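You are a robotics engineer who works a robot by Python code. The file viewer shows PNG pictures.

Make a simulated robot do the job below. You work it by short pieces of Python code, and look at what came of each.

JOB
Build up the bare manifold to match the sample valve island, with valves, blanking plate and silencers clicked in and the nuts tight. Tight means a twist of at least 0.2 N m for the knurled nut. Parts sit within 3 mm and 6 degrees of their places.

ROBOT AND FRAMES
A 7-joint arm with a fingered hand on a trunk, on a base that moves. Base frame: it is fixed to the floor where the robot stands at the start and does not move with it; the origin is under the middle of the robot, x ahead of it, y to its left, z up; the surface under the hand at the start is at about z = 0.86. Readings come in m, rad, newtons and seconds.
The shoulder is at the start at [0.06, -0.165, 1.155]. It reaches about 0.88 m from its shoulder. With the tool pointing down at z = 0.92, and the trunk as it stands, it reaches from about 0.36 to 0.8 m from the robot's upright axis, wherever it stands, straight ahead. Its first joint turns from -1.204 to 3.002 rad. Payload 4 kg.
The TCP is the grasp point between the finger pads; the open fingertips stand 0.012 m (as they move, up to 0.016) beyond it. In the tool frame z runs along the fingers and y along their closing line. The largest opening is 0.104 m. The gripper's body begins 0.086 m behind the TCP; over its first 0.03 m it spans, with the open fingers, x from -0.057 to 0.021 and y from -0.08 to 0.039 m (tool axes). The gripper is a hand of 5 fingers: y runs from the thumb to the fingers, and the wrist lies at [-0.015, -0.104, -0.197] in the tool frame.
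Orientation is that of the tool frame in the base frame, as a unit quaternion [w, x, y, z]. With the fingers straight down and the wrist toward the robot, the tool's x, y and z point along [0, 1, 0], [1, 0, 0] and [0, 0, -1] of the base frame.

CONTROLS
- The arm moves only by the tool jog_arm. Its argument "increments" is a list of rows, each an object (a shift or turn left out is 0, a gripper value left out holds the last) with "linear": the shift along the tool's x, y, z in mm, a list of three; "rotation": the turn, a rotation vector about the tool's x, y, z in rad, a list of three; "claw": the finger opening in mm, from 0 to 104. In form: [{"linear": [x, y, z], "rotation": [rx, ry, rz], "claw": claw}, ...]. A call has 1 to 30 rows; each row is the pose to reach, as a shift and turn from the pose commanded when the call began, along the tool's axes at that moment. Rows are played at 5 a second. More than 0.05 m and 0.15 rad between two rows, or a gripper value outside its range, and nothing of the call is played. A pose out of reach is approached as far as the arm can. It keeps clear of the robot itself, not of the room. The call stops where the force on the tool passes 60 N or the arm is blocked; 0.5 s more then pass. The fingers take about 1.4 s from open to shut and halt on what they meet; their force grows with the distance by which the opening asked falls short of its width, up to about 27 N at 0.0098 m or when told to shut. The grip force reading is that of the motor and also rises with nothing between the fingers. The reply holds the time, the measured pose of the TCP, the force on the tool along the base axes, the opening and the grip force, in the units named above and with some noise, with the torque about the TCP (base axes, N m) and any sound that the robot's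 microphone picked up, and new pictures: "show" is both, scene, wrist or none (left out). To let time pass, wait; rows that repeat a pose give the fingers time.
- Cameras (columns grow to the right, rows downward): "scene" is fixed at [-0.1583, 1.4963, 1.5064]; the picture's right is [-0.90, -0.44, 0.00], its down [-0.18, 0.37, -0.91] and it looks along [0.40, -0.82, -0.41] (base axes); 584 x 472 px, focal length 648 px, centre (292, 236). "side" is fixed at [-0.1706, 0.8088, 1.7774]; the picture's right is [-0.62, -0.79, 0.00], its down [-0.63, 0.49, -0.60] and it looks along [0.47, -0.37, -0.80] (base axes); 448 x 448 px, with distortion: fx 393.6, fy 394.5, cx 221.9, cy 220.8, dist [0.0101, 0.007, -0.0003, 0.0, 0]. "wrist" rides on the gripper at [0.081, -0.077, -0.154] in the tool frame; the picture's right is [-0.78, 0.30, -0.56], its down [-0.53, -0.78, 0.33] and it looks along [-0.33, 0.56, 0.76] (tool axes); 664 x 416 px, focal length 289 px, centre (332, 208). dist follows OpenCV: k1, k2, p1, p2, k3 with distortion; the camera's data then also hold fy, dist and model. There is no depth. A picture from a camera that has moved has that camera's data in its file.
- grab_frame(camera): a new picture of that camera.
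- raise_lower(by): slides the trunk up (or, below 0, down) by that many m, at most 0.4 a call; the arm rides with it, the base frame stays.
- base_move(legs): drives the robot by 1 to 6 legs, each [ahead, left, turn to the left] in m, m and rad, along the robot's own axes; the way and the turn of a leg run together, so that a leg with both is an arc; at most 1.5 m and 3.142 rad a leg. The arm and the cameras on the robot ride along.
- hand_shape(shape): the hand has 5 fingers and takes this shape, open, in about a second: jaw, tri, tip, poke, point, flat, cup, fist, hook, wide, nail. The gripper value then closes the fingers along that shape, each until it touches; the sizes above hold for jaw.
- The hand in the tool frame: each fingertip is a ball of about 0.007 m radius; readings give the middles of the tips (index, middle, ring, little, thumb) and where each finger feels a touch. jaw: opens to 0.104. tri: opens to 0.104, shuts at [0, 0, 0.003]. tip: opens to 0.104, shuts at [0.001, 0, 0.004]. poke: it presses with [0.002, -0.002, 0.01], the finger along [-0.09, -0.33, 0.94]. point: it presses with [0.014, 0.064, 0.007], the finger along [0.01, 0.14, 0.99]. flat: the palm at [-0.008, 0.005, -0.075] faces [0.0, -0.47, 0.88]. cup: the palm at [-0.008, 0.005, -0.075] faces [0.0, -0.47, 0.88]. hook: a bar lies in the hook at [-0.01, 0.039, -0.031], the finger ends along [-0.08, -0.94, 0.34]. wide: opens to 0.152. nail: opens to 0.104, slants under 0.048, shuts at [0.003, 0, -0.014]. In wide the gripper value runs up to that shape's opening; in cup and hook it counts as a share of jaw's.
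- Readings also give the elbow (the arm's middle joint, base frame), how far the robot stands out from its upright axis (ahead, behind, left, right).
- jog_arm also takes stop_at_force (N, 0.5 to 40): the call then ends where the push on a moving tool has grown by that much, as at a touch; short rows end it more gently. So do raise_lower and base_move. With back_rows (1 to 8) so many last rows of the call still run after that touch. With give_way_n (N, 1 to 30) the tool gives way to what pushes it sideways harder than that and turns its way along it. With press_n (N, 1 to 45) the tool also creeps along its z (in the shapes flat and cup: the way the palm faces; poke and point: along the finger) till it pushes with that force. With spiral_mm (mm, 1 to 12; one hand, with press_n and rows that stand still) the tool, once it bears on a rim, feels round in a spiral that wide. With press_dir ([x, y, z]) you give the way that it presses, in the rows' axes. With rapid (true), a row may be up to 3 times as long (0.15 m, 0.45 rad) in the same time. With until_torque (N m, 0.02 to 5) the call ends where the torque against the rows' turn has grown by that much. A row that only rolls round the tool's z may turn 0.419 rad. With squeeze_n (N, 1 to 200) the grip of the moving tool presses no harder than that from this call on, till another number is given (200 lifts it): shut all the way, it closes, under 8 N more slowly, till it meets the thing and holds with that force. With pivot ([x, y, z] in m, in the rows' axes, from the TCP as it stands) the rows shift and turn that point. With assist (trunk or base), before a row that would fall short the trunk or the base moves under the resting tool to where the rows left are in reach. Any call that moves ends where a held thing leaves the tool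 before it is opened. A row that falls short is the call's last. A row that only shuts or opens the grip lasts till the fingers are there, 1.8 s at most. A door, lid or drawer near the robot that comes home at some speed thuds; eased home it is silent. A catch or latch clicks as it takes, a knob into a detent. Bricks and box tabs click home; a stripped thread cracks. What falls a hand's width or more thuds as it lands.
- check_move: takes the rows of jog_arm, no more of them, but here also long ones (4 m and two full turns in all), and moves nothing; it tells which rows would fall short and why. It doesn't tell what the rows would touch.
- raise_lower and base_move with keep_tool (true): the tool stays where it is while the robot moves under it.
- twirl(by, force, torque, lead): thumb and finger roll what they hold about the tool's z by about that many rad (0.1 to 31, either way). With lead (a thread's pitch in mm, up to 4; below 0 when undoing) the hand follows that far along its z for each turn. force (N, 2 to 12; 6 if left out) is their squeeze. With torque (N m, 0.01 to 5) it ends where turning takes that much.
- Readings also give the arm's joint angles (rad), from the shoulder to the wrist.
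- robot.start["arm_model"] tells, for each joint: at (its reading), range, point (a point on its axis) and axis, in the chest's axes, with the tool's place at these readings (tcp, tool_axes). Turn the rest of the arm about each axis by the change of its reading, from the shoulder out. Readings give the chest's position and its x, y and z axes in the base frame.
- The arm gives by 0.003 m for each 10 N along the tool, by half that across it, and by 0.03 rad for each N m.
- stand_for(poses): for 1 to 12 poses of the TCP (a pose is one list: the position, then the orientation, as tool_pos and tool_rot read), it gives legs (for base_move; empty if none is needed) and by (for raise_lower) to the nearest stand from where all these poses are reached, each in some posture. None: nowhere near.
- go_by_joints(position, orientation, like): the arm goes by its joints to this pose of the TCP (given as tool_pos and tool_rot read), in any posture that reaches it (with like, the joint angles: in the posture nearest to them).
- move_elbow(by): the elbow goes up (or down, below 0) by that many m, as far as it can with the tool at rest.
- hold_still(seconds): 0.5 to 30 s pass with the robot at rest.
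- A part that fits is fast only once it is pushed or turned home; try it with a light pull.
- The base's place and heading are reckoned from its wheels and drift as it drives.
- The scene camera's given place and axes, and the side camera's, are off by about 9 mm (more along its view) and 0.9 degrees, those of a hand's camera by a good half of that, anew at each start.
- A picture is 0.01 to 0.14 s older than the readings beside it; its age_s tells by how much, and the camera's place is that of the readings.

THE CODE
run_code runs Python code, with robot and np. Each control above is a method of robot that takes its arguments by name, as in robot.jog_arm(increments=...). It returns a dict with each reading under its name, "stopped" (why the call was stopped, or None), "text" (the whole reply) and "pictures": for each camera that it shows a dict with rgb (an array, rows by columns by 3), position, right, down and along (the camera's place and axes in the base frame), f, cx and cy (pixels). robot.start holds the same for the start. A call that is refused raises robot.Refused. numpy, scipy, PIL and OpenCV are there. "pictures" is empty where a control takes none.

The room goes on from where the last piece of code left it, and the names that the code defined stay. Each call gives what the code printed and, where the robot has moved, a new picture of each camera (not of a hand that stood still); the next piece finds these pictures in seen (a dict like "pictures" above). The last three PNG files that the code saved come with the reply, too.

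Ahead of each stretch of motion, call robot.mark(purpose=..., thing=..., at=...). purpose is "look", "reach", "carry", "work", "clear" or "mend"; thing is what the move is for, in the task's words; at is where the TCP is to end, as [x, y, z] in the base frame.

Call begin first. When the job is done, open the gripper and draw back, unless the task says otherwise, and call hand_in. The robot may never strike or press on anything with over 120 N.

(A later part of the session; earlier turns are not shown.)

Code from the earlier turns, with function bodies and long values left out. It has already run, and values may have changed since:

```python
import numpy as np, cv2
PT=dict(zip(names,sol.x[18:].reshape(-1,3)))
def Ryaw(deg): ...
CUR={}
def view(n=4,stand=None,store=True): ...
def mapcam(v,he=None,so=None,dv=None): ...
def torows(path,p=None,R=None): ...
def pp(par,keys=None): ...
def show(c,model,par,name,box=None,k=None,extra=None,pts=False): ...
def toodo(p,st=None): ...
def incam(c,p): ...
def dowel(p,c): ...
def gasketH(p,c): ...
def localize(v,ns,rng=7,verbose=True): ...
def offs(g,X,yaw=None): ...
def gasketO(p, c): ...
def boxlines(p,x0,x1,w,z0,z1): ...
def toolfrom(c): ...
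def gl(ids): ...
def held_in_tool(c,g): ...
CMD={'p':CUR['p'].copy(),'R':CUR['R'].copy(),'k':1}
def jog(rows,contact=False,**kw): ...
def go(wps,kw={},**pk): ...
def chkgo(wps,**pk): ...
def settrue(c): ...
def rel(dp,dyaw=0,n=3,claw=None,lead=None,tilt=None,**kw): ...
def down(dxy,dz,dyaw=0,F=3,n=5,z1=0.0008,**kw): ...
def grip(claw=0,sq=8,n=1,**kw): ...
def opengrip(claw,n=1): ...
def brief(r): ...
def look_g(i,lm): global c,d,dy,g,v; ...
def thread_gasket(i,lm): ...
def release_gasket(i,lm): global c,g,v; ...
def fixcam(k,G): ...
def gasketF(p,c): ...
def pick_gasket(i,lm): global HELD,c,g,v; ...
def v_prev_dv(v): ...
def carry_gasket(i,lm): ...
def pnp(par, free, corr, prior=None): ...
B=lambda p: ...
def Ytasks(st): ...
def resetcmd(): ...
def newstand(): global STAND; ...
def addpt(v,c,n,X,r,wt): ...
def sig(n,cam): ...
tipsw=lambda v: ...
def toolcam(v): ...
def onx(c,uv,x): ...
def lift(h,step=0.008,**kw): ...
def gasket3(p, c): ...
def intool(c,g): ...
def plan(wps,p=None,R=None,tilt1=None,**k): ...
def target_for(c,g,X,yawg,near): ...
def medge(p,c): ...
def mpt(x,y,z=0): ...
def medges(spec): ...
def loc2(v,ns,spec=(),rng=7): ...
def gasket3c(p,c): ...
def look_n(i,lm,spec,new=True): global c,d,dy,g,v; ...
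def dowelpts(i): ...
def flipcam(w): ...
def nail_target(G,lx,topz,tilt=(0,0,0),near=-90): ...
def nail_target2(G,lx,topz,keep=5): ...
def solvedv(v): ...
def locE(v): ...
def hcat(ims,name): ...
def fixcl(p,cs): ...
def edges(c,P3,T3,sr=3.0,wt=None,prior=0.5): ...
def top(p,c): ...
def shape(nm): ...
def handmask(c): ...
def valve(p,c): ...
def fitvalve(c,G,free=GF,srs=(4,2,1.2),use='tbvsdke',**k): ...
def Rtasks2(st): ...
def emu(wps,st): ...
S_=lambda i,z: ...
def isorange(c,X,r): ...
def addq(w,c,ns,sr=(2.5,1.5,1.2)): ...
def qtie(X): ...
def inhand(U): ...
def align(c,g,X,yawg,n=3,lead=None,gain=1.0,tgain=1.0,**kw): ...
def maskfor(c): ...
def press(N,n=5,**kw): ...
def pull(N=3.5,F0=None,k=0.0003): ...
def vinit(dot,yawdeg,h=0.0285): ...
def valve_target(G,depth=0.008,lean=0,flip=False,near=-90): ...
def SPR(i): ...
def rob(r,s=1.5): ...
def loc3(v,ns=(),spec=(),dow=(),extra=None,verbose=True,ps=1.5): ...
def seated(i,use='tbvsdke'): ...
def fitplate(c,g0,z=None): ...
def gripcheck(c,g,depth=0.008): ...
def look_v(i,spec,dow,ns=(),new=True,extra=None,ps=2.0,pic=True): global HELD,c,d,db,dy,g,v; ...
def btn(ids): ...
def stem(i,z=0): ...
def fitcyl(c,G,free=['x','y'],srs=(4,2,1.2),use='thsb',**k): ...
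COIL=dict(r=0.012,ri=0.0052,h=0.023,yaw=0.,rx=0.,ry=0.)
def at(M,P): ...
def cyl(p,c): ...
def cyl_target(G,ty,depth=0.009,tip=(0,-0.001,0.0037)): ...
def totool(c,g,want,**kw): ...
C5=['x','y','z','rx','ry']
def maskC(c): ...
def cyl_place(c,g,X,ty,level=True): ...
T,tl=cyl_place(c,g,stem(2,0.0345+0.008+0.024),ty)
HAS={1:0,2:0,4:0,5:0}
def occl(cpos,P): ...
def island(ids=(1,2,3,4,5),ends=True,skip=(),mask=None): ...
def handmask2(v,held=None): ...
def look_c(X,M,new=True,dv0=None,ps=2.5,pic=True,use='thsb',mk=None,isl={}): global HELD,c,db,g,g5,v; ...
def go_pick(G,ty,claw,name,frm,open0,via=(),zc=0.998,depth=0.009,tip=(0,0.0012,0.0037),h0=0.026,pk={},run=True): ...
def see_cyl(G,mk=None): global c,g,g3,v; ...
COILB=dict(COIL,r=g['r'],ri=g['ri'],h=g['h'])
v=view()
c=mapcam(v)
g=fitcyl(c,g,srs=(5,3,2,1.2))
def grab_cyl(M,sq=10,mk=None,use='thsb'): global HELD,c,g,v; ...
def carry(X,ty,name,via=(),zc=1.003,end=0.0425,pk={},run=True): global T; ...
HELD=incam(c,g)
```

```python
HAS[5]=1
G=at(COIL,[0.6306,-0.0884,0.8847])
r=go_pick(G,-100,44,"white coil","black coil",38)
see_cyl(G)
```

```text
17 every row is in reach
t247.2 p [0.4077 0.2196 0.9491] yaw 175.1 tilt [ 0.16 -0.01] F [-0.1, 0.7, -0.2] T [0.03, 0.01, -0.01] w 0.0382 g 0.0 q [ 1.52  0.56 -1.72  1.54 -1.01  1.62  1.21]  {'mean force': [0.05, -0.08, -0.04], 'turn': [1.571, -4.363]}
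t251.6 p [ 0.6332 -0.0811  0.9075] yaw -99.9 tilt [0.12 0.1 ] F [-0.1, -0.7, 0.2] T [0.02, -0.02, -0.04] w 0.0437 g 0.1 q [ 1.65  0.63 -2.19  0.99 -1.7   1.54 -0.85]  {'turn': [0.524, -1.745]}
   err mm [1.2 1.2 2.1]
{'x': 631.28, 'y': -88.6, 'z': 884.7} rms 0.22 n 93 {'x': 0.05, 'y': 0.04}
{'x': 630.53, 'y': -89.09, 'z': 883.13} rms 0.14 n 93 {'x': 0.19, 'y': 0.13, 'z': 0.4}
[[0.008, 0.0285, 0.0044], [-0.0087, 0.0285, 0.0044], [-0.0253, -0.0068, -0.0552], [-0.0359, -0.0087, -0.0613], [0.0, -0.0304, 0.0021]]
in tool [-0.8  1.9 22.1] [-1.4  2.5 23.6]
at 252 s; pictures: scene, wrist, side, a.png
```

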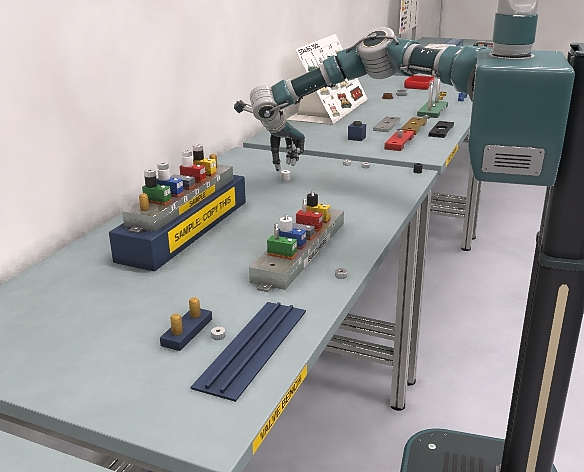

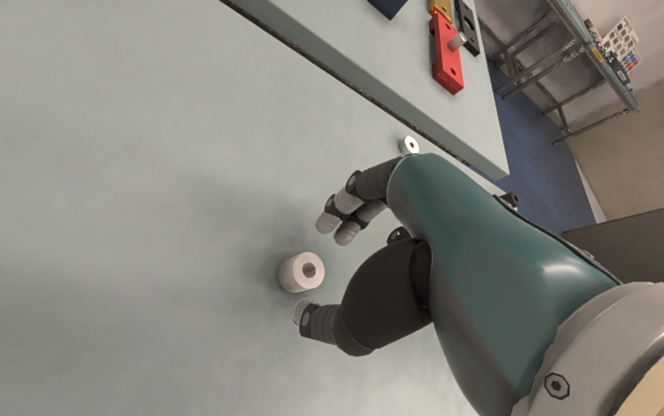

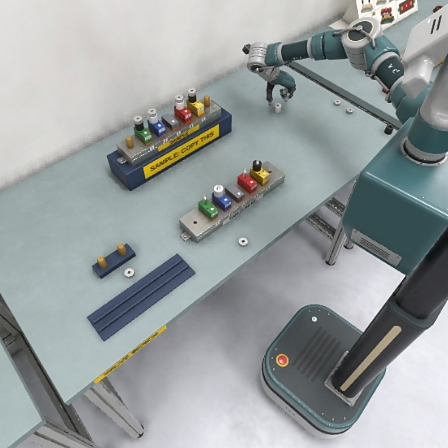

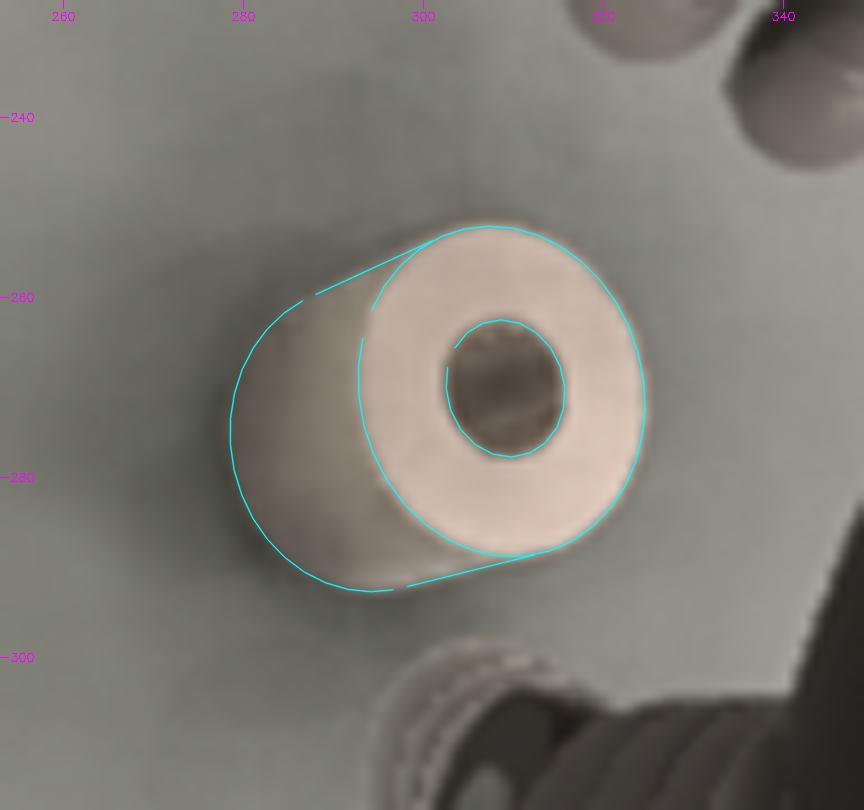

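```python
WC=(0,0.0005,-0.005)
r=totool(c,g,WC,n=4,lead=3,claw=39)
v=view();c=mapcam(v);c['mask']=maskfor(c)
g=fitcyl(c,g,srs=(5,3,2,1.2));o=intool(c,g)[0];print(o,g['_rms'])
assert abs(o[0])<0.002 and abs(o[1]-0.0005)<0.003 and -0.008<o[2]<-0.002
grab_cyl(COIL)
assert 0.017<CUR['width']<0.023
r=carry(stem(4,0.0345+0.008+0.024),-183,"white coil")
look_c(stem(4,0.0345),COIL,dv0=np.array([0.7,1.0,-1,1,5,0])/1000)
```

```text
t252.8 p [ 0.6337 -0.0819  0.8809] yaw -99.9 tilt [0.12 0.1 ] F [-0.1, 0.6, 0.5] T [0.0, 0.01, 0.02] w 0.0401 g 0.0 q [ 1.59  0.62 -2.19  0.95 -1.7   1.5  -0.84]  {'turn': [0.524, -1.745]}
   asked [ -0.9  -1.2 -27.1] moved [  0.5  -0.8 -26.6]
[ 0.0001  0.0007 -0.0047] 0.153595389584968
t254.5 p [ 0.6336 -0.0815  0.8809] yaw -99.9 tilt [0.12 0.1 ] F [0.0, -1.0, 0.0] T [0.02, -0.02, 0.04] w 0.0208 g 7.0 q [ 1.59  0.62 -2.19  0.95 -1.7   1.5  -0.84]  {'mean force': [0.22, -0.14, 0.11], 'touch': [[0.0075, 0.0113, 0.004], [-0.0041, 0.0118, 0.0036], None, None, [0.0013, -0.0135, 0.0029]], 'turn': [0.524, -1.745]}
   tips [[0.0088, 0.0158, 0.0036], [-0.0085, 0.0154, 0.0038], [-0.025, -0.0076, -0.0581], [-0.0359, -0.0076, -0.0638], [-0.0002, -0.0193, 0.0029]]
{'x': 630.59, 'y': -86.8, 'z': 884.7} rms 0.15 n 68 {'x': 0.04, 'y': 0.05}
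in tool [ 0.4 -0.6 -4.7]
{'rx': -0.14, 'ry': -0.36, 'x': 630.14, 'y': -87.08, 'z': 883.98} rms 0.18 n 68 {'x': 0.26, 'y': 0.19, 'z': 0.44, 'rx': 0.36, 'ry': 0.33}
18 every row is in reach
t258.5 p [0.4043 0.2695 0.9899] yaw 176.8 tilt [0.25 0.07] F [-0.9, 0.3, -0.5] T [0.0, -0.02, -0.01] w 0.0183 g 10.3 q [ 1.75  0.4  -1.94  1.48 -0.77  1.52  1.16]  {'touch': [[0.0067, 0.0112, 0.004], [-0.0063, 0.0094, 0.0037], None, None, [0.0001, -0.0124, 0.003]], 'turn': [1.745, -4.363]}
   err mm [-2.1 -1.  -1.9]
   loc [] pt rms 0.00 edges 370 med 0.29 dv [ 1.8  0.7 -0.5  3.3  8.1 -0.5]
   pred top [-1.36 -0.54 29.49] bottom [-1.51 -0.41  5.49] axis [ 0.4 -0.3] in tool [ 0.4 -0.6 -4.7] rms 0.00
   fit3 top [-1.28 -1.03 29.37] bottom [-1.43 -0.9   5.37] axis [ 0.4 -0.3] in tool [ 0.8 -0.7 -4.6] rms 0.24
   fit5 top [-1.51 -0.89 29.23] bottom [-1.12 -0.92  5.23] axis [-0.9  0.1] in tool [ 0.7 -0.5 -4.4] rms 0.16
at 258 s; pictures: scene, wrist, side, b.png, a.png
```

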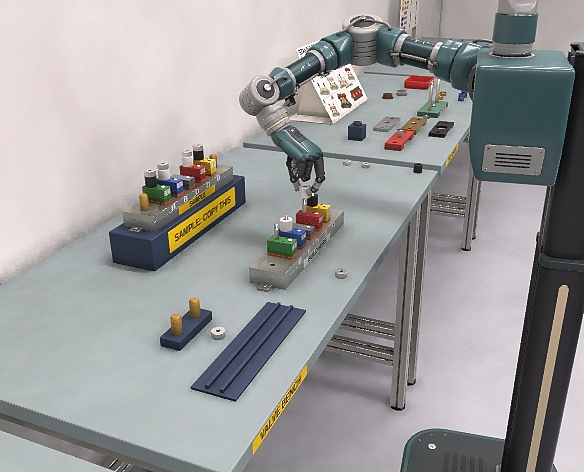

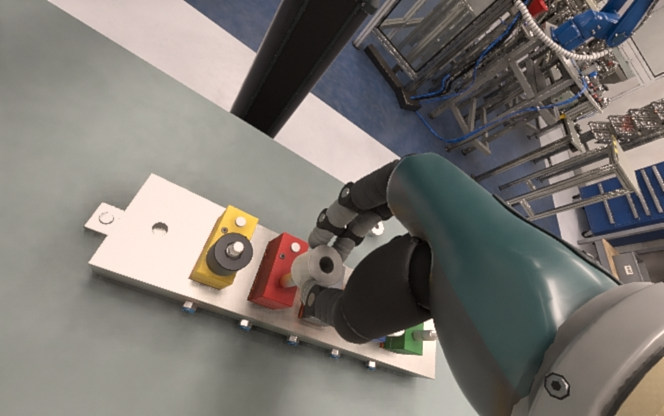

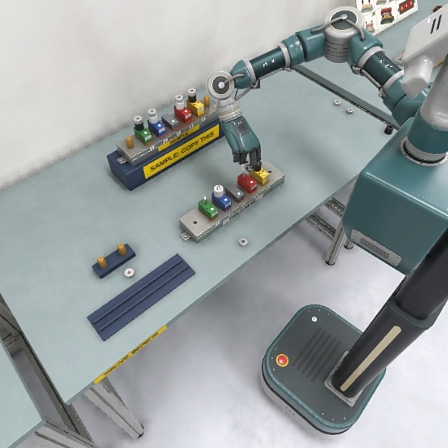

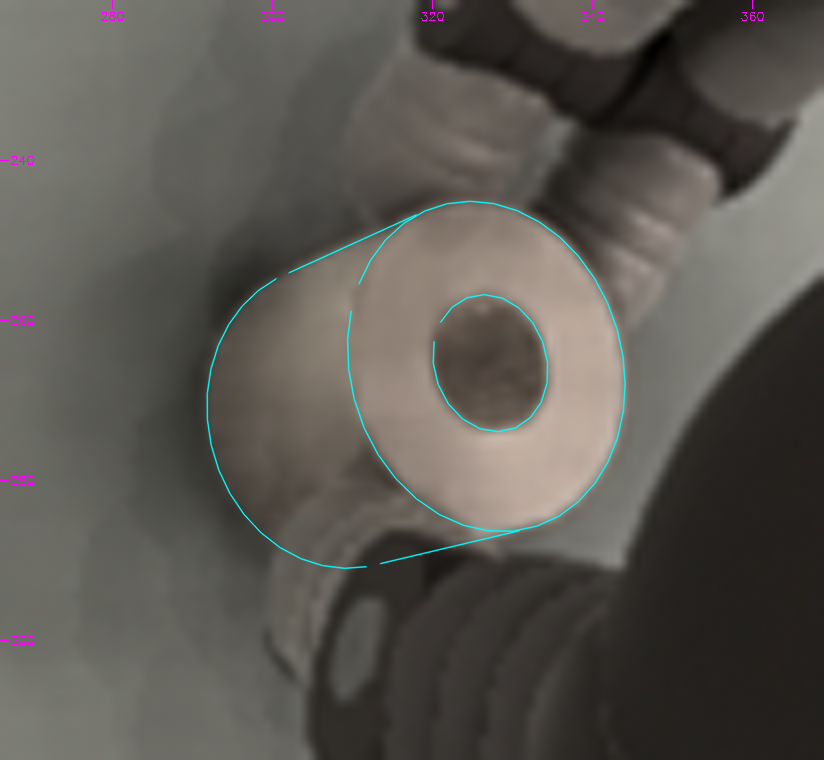

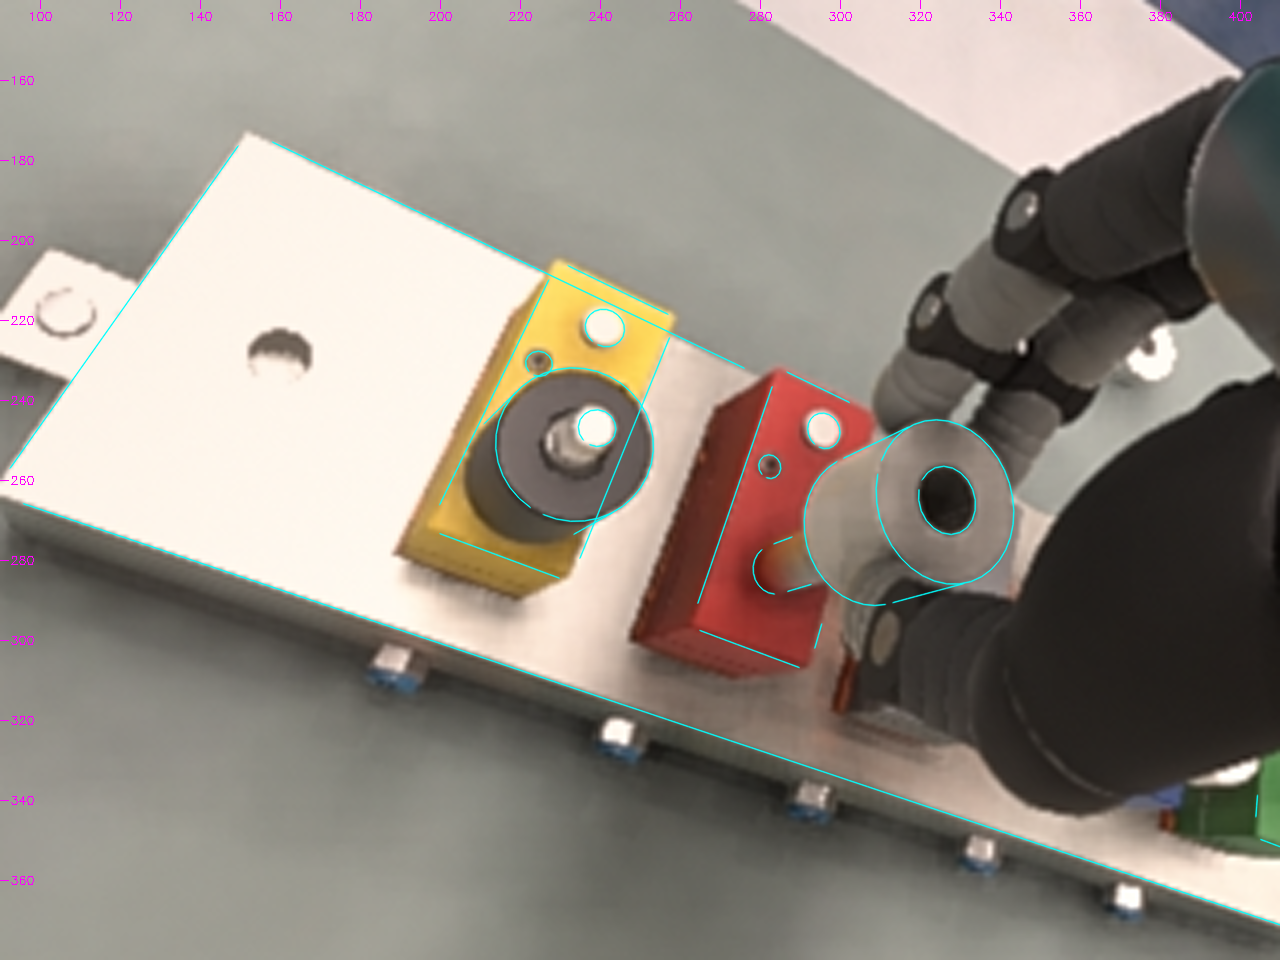

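```python
HELD=incam(c,g)
r=down([0.001,0.0005],0.043,F=3.5,n=9,z1=0.0015)
look_c(stem(4,0),COIL)
```

```text
t261.2 p [0.4063 0.2697 0.9518] yaw 176.8 tilt [0.25 0.07] F [-0.3, -0.2, 0.5] T [0.01, -0.01, -0.01] w 0.0174 g 9.8 q [ 1.68  0.38 -1.96  1.45 -0.81  1.48  1.13] STOP:stopped in row 10: the force on the tool changed by as much as was asked; the commanded pose now lies on the row's line, as far along as the tool got {'touch': [[0.0058, 0.0101, 0.0042], [-0.0065, 0.0095, 0.0041], None, None, [0.0015, -0.013, 0.0034]], 'turn': [1.571, -4.363]}
   asked [  1.    0.5 -43. ] moved [  2.    0.2 -38.1]
   loc [] pt rms 0.00 edges 259 med 0.34 dv [ 0.7  0.5 -1.1  2.1  8.1 -0.4]
   pred top [ 0.02 -0.09 25.42] bottom [-0.15  0.03  1.42] axis [ 0.4 -0.3] in tool [ 0.8 -0.7 -4.6] rms 0.00
   fit3 top [ 0.38  0.06 25.12] bottom [0.22 0.18 1.12] axis [ 0.4 -0.3] in tool [ 0.7 -1.1 -4.2] rms 0.27
   fit5 top [ 0.18  0.35 24.81] bottom [0.11 0.21 0.81] axis [0.1 0.3] in tool [ 0.4 -0.9 -3.9] rms 0.26
at 261 s; pictures: scene, wrist, side, a.png
```

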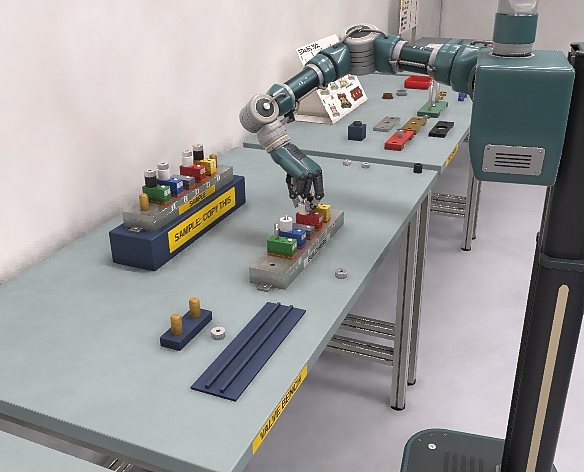

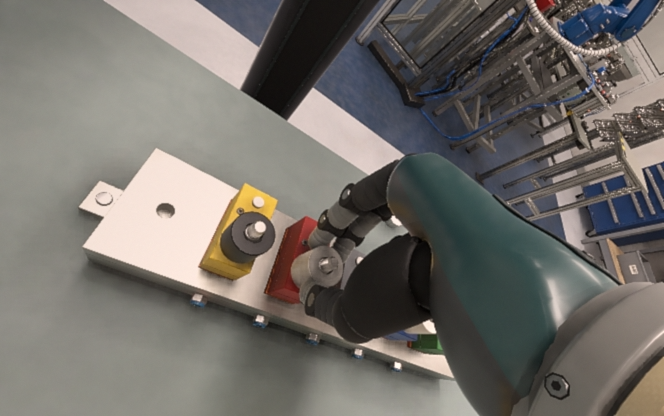

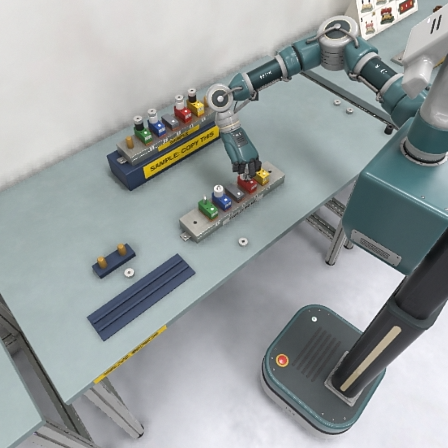

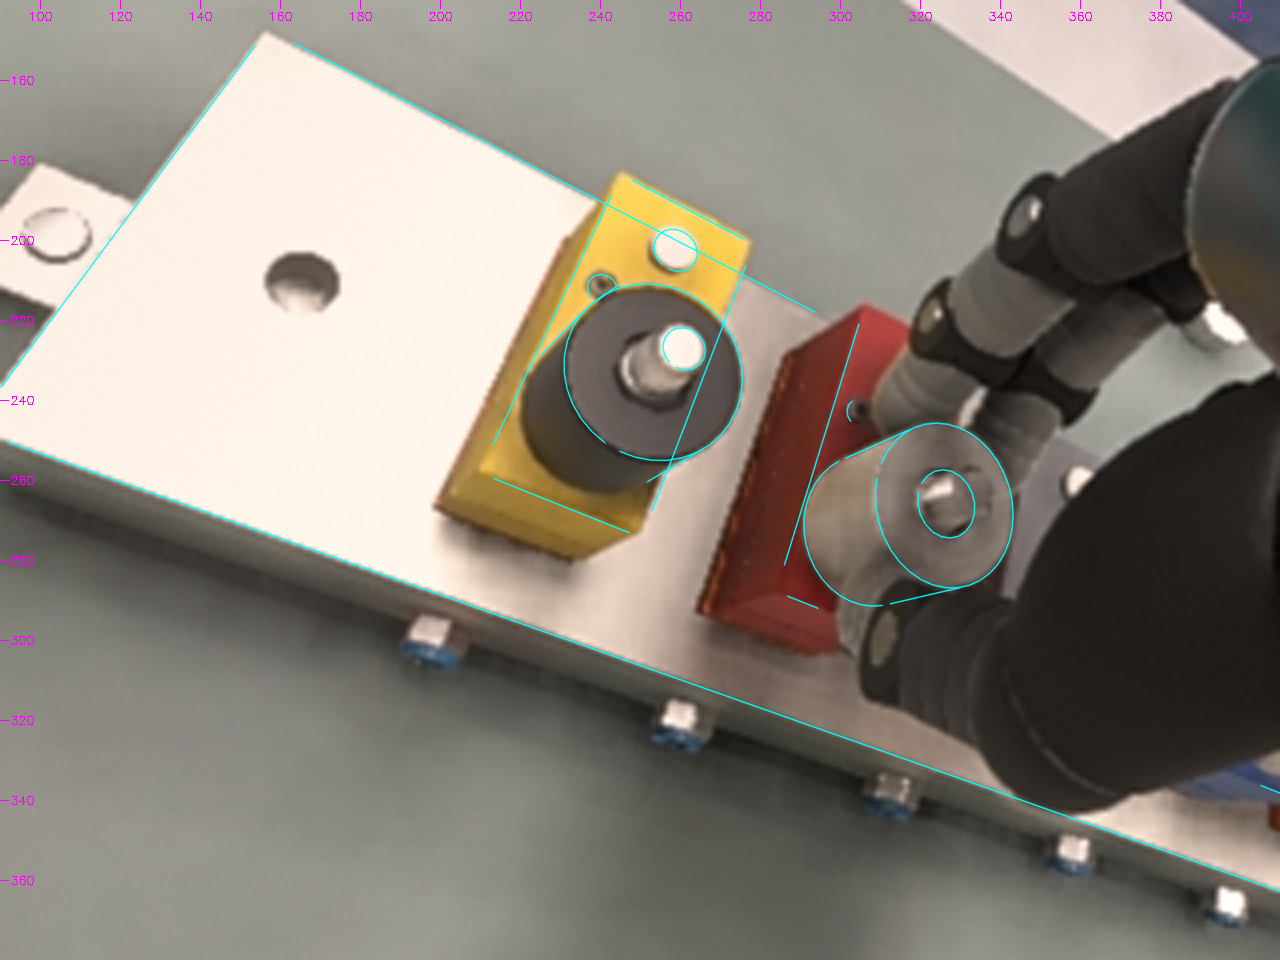

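```python
HAS[4]=1
G=at(COILB,PT['cbB'])
r=go_pick(G,-135,46,"black coil","white coil",38,via=[((0.385,0.15,0.998),-170)],pk=dict(vmax=0.042))
see_cyl(G)
```

```text
19 would fall short: row 14, 15, 16, 17, 18 (row 14: joint 3, 6 at its end (1 is at the shoulder); short by 0.018 m and 0.017 rad; another posture of the arm reaches the last pose; with assist the robot looks for a place from which the rows are in reach)
[0.406 0.27  0.963] -183.2
[0.405 0.265 0.988] -182.7
[0.399 0.229 0.998] -178.5
[0.392 0.189 0.998] -174.3
[0.385 0.15  0.997] -170.2
[0.378 0.111 0.994] -167.0
[0.371 0.071 0.99 ] -164.0
[0.364 0.032 0.986] -161.0
[ 0.357 -0.007  0.982] -158.0
[ 0.35  -0.047  0.978] -155.0
[ 0.343 -0.086  0.975] -151.9
[ 0.336 -0.125  0.971] -148.9
[ 0.329 -0.165  0.967] -145.9
[ 0.322 -0.204  0.963] -142.9
[ 0.315 -0.243  0.959] -139.9
[ 0.308 -0.283  0.954] -136.9
[ 0.305 -0.299  0.93 ] -135.2
[ 0.305 -0.3    0.912] -135.0
[ 0.305 -0.3    0.905] -135.0
{'x': 302.02, 'y': -305.51, 'z': 884.75} rms nan n 0 {'x': nan, 'y': nan}
{'x': 302.02, 'y': -305.51, 'z': 884.75} rms nan n 0 {'x': nan, 'y': nan, 'z': nan}
Traceback (most recent call last):
  File "code152", line 4, in <module>
    see_cyl(G)
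    ~~~~~~~^^^
  File "code144", line 20, in see_cyl
    show(c,cyl,g3,'a.png');print(CUR['fingertips']);print('in tool',np.round(intool(c,g)[0]*1000,1),np.round(intool(c,g3)[0]*1000,1))
    ~~~~^^^^^^^^^^^^^^^^^^
  File "code20", line 60, in show
    return upg(c['rgb'],box,k,name,lines=Ls,pts=par['_pts'][0] if pts else None,step=20)
  File "code3", line 37, in upg
    im=cv2.resize(np.ascontiguousarray(img[y0:y1,x0:x1]),None,fx=k,fy=k,interpolation=cv2.INTER_CUBIC)
cv2.error: OpenCV(4.12.0) /io/opencv/modules/imgproc/src/resize.cpp:4208: error: (-215:Assertion failed) !ssize.empty() in function 'resize'
at 261 s; pictures: scene, wrist, side
```

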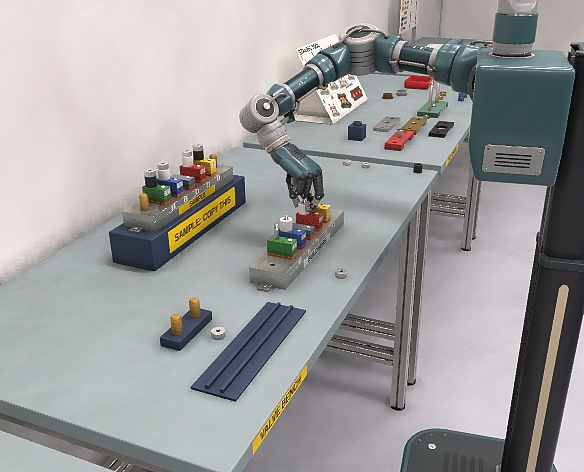

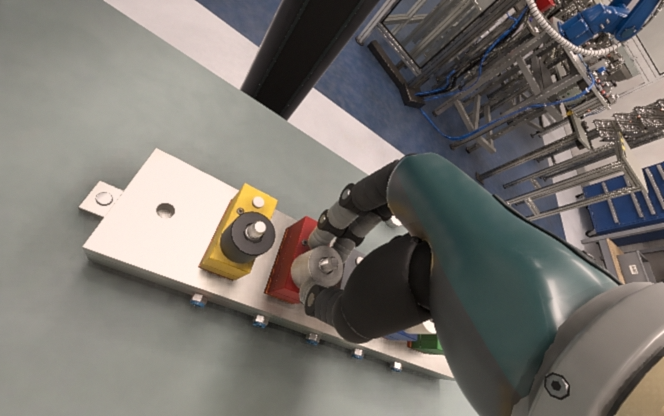

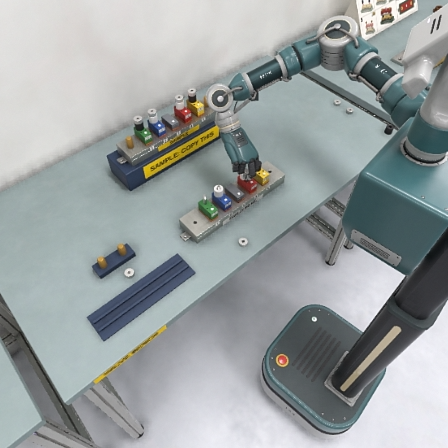

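```python
def chain(wps):
    out=[];p0=CMD['p'];y0=CUR['yaw']
    for p,y in wps:
        n=int(abs(y-y0)//100)+1
        for k in range(1,n+1): out.append((p0+(np.array(p)-p0)*k/n,Ryaw(y0+(y-y0)*k/n),None))
        p0=np.array(p);y0=y
    return robot.check_move(increments=torows(out,CMD['p'],CMD['R']))['text'].split('\n')[0]
for ty in(-60,-75,-90,-105,-200,-230,-260):
    T=cyl_target(G,ty);S1=toodo(stem(1,0.06));
    w=[(CMD['p']+[0,0,0.045],-183),((0.385,0.15,0.998),-183+(ty+183)*0.3),(T+[0,0.01,0.075],ty),(T,ty),(T+[0,0,0.1],ty),((0.385,0.15,1.0),-190+(ty+190)*0.3),(S1,-195),(S1-[0,0,0.04],-195)]
    print(ty,chain(w)[:200])
```

```text
-60 would fall short: row 6 (row 6: joint 6 at its end (1 is at the shoulder); short by 0.289 m and 1.012 rad; another posture of the arm reaches the last pose; with assist the robot looks for a place fro
-75 would fall short: row 6, 7, 8 (row 6: joint 6 at its end (1 is at the shoulder); short by 0.315 m and 0.96 rad; another posture of the arm reaches the last pose; with assist the robot looks for a plac
-90 would fall short: row 6, 7, 8 (row 6: joint 6 at its end (1 is at the shoulder); short by 0.329 m and 0.873 rad; another posture of the arm reaches the last pose; with assist the robot looks for a pla
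-105 would fall short: row 3, 7, 8 (row 3: joint 3, 6 at its end (1 is at the shoulder); short by 0.129 m and 0.279 rad; another posture of the arm reaches the last pose; with assist the robot looks for a 
-200 every row is in reach
-230 every row is in reach
-260 every row is in reach
at 261 s; pictures: scene, wrist, side
```

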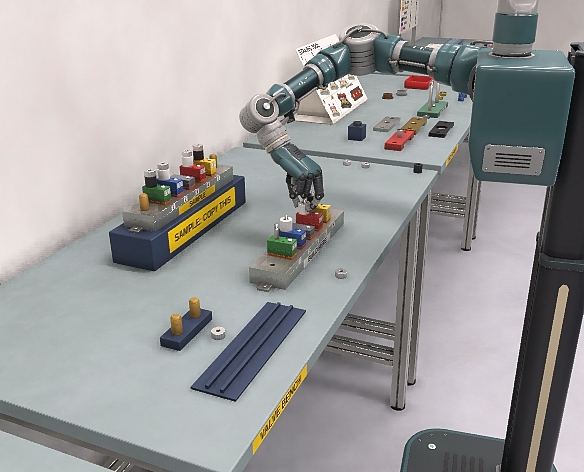

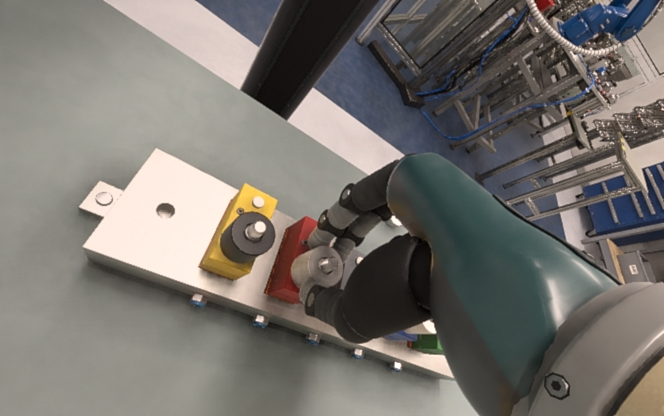

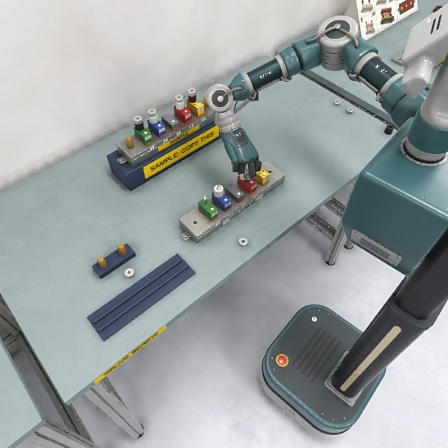

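```python
r=go_pick(G,-208,46,"black coil","white coil",38,via=[((0.385,0.15,0.998),-189)],pk=dict(vmax=0.042))
if r: see_cyl(G)
```

```text
19 every row is in reach
t263.5 p [0.4067 0.2699 0.9505] yaw 176.8 tilt [ 0.32 -0.01] F [-0.2, -0.8, -0.2] T [-0.01, 0.0, -0.02] w 0.0384 g 0.0 q [ 1.68  0.38 -1.97  1.46 -0.82  1.48  1.12]  {'mean force': [-0.06, 0.01, 0.01], 'turn': [1.571, -4.363]}
t267.9 p [ 0.306  -0.3014  0.9074] yaw 152.3 tilt [-0.18 -0.37] F [0.9, 0.1, 0.3] T [0.0, -0.03, -0.06] w 0.0443 g 0.0 q [ 1.74  1.62 -2.09  1.34 -1.28  1.83  0.37]  {'turn': [2.618, -3.316]}
   err mm [1.3 0.4 2. ]
{'x': 299.86, 'y': -306.22, 'z': 884.75} rms 0.23 n 94 {'x': 0.04, 'y': 0.05}
{'x': 299.86, 'y': -306.22, 'z': 884.75} rms 0.21 n 94 {'x': 0.09, 'y': 0.23, 'z': 0.44}
[[0.0091, 0.0296, 0.0049], [-0.0084, 0.0305, 0.004], [-0.0247, -0.0069, -0.0542], [-0.0363, -0.008, -0.0628], [0.0002, -0.0294, 0.0026]]
in tool [ 1.1  1.9 22.7] [ 1.1  1.9 22.7]
at 268 s; pictures: scene, wrist, side, a.png
```

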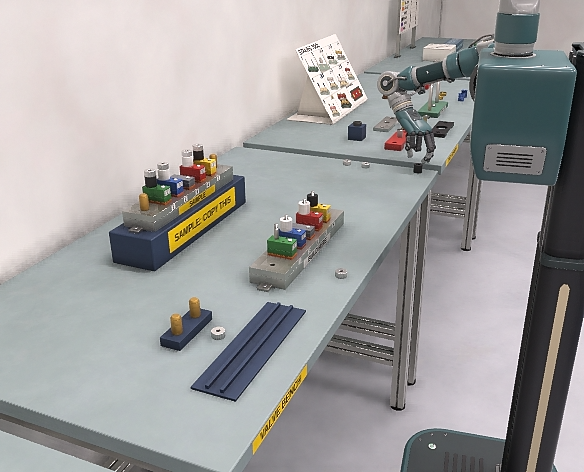

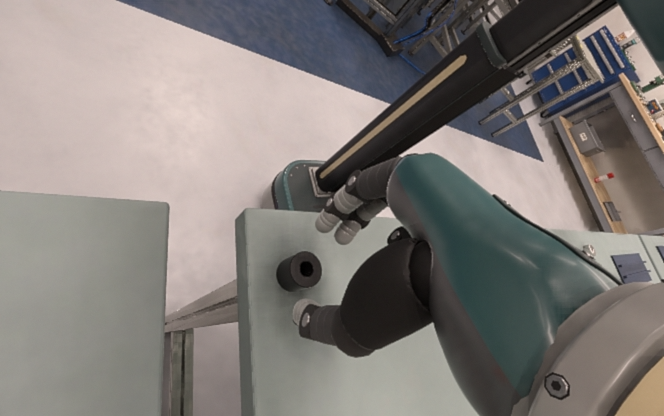

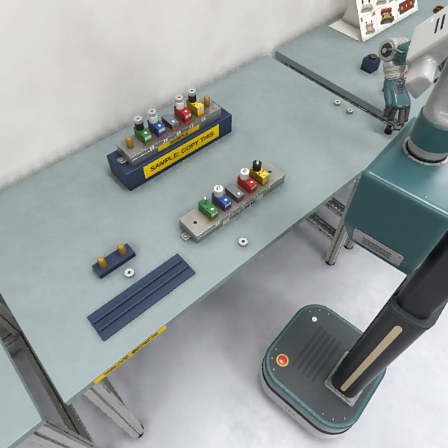

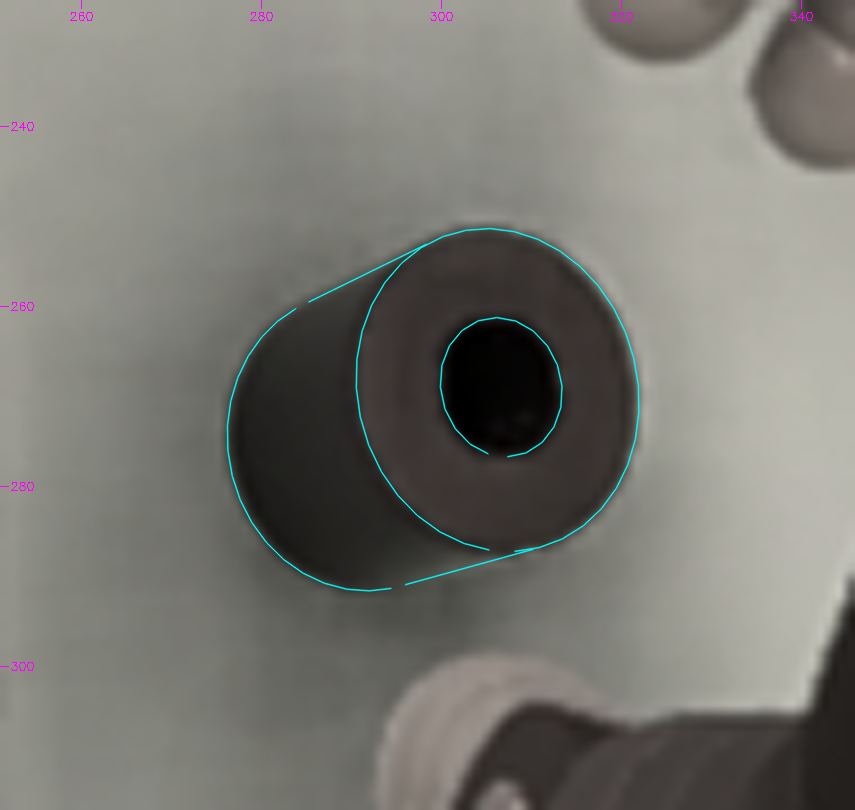

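```python
r=totool(c,g,WC,n=4,lead=3,claw=39)
v=view();c=mapcam(v);c['mask']=maskfor(c)
g=fitcyl(c,g,srs=(5,3,2,1.2));o=intool(c,g)[0];print(o,g['_rms'])
assert abs(o[0])<0.002 and abs(o[1]-0.0005)<0.003 and -0.008<o[2]<-0.002
grab_cyl(COILB)
assert 0.017<CUR['width']<0.023
r=carry(stem(1,0.0345+0.009+0.024),-200,"black coil",via=[((0.385,0.13,1.006),-203)],zc=1.005,pk=dict(vmax=0.04))
if r: look_c(stem(1,0.0345),COILB,dv0=np.array([0.7,1.0,-1,1,5,0])/1000)
```

```text
t269.1 p [ 0.3039 -0.3023  0.8793] yaw 152.3 tilt [-0.18 -0.37] F [-0.8, -0.4, 0.9] T [0.04, 0.0, 0.02] w 0.0392 g 0.1 q [ 1.67  1.59 -2.13  1.31 -1.24  1.74  0.34]  {'turn': [2.618, -3.491]}
   asked [ -1.8  -0.5 -27.7] moved [ -2.1  -0.9 -28.1]
[-0.0004  0.0012 -0.0036] 0.34088412989330724
t270.7 p [ 0.3041 -0.3027  0.8792] yaw 152.3 tilt [-0.18 -0.37] F [1.2, -0.4, -0.4] T [-0.01, 0.03, 0.01] w 0.0185 g 10.1 q [ 1.67  1.58 -2.13  1.31 -1.24  1.74  0.33]  {'mean force': [0.02, -0.27, 0.03], 'touch': [[0.0061, 0.0109, 0.0043], [-0.0053, 0.0124, 0.0031], None, None, [0.0014, -0.0115, 0.0038]], 'turn': [2.618, -3.491]}
   tips [[0.009, 0.014, 0.0038], [-0.0091, 0.0162, 0.0026], [-0.0252, -0.0071, -0.0595], [-0.0358, -0.0073, -0.0649], [0.0003, -0.0171, 0.0028]]
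{'x': 302.59, 'y': -303.96, 'z': 884.75} rms 0.24 n 70 {'x': 0.05, 'y': 0.05}
in tool [-0.6  0.7 -3.7]
{'rx': 0.49, 'ry': -0.64, 'x': 302.69, 'y': -304.66, 'z': 885.76} rms 0.17 n 69 {'x': 0.11, 'y': 0.28, 'z': 0.43, 'rx': 0.28, 'ry': 0.32}
25 every row is in reach
t276.4 p [0.4019 0.4207 0.9984] yaw 159.9 tilt [0.03 0.16] F [-0.4, 0.1, 0.0] T [0.01, -0.02, 0.01] w 0.0177 g 9.7 q [ 1.41  0.09 -1.39  1.17 -1.14  1.63  1.63]  {'touch': [[0.0056, 0.0101, 0.0036], [-0.005, 0.0117, 0.0052], None, None, [0.0011, -0.0126, 0.0034]], 'turn': [1.047, -4.712]}
   err mm [1.  1.5 4.6]
   loc [] pt rms 0.00 edges 575 med 0.31 dv [ 0.9 -0.5 -1.2  7.5  6.  -0.4]
   pred top [ 2.19  1.19 35.96] bottom [ 2.11  1.55 11.47] axis [ 0.2 -0.8] in tool [-0.6  0.7 -3.7] rms 0.00
   fit3 top [ 2.69  0.65 36.07] bottom [ 2.61  1.01 11.58] axis [ 0.2 -0.8] in tool [-0.3  0.1 -3.8] rms 0.28
   fit5 top [ 2.68  0.22 36.53] bottom [ 2.82  1.   12.05] axis [-0.3 -1.8] in tool [ 0.1 -0.1 -4.3] rms 0.22
at 276 s; pictures: scene, wrist, side, b.png, a.png
```

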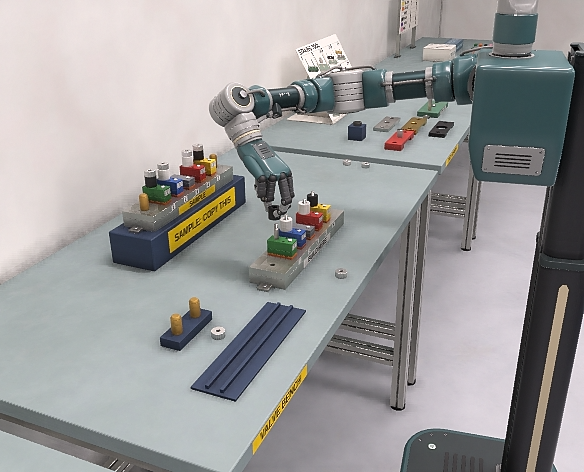

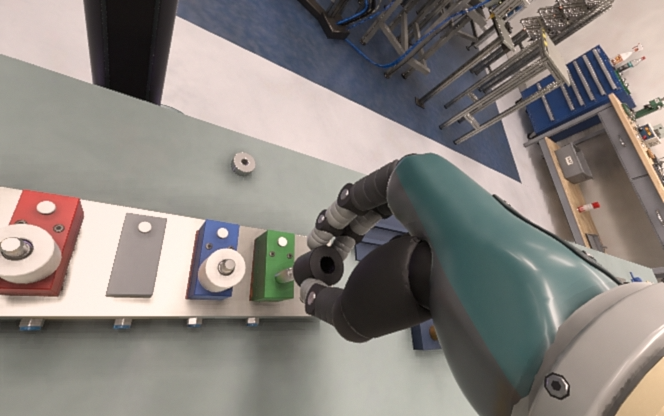

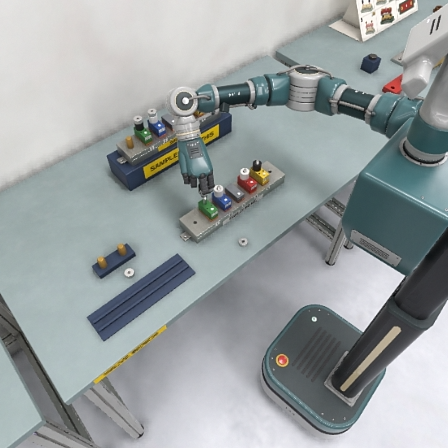

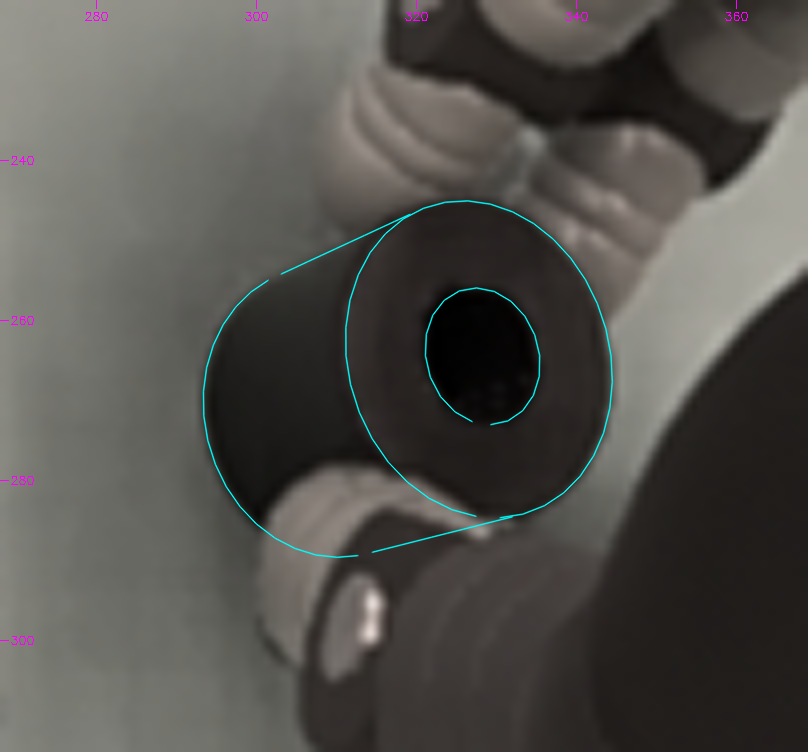

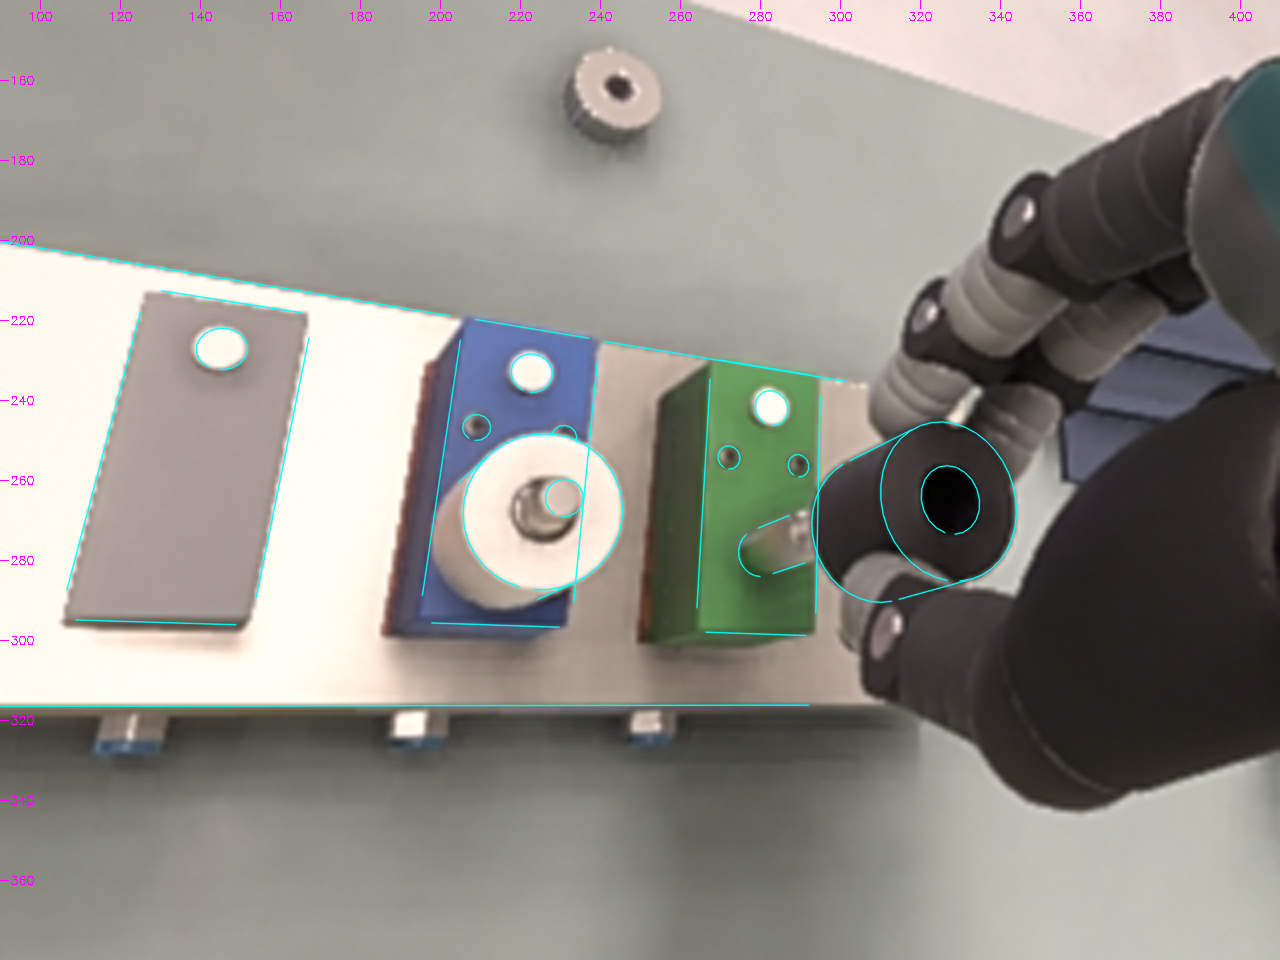

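```python
HELD=incam(c,g)
r=down([-0.0022,-0.0006],0.049,F=3.5,n=10,z1=0.003)
look_c(stem(1,0),COILB)
```

```text
t279.4 p [0.3995 0.419  0.9518] yaw 160.0 tilt [0.03 0.16] F [0.5, 0.1, 1.8] T [0.03, -0.01, 0.0] w 0.0175 g 10.0 q [ 1.34  0.09 -1.43  1.16 -1.19  1.58  1.58] STOP:stopped in row 11: the force on the tool changed by as much as was asked; the commanded pose now lies on the row's line, as far along as the tool got {'touch': [[0.0065, 0.0108, 0.0038], [-0.005, 0.0122, 0.0031], None, None, [0.0011, -0.0132, 0.003]], 'turn': [1.047, -4.712]}
   asked [ -2.2  -0.6 -49. ] moved [ -2.4  -1.7 -46.6]
   loc [] pt rms 0.00 edges 425 med 0.35 dv [ 0.9 -0.  -0.7  9.3  6.4 -2.6]
   pred top [ 0.01 -0.41 24.23] bottom [-0.07  0.01 -0.26] axis [ 0.2 -1. ] in tool [-0.3  0.1 -3.8] rms 0.00
   fit3 top [-0.39 -0.08 24.23] bottom [-0.47  0.34 -0.26] axis [ 0.2 -1. ] in tool [-0.5  0.6 -3.8] rms 0.47
   fit5 top [-0.25 -0.04 24.25] bottom [-0.7   0.3  -0.23] axis [ 1.  -0.8] in tool [-0.5  0.4 -3.8] rms 0.46
at 279 s; pictures: scene, wrist, side, a.png
```

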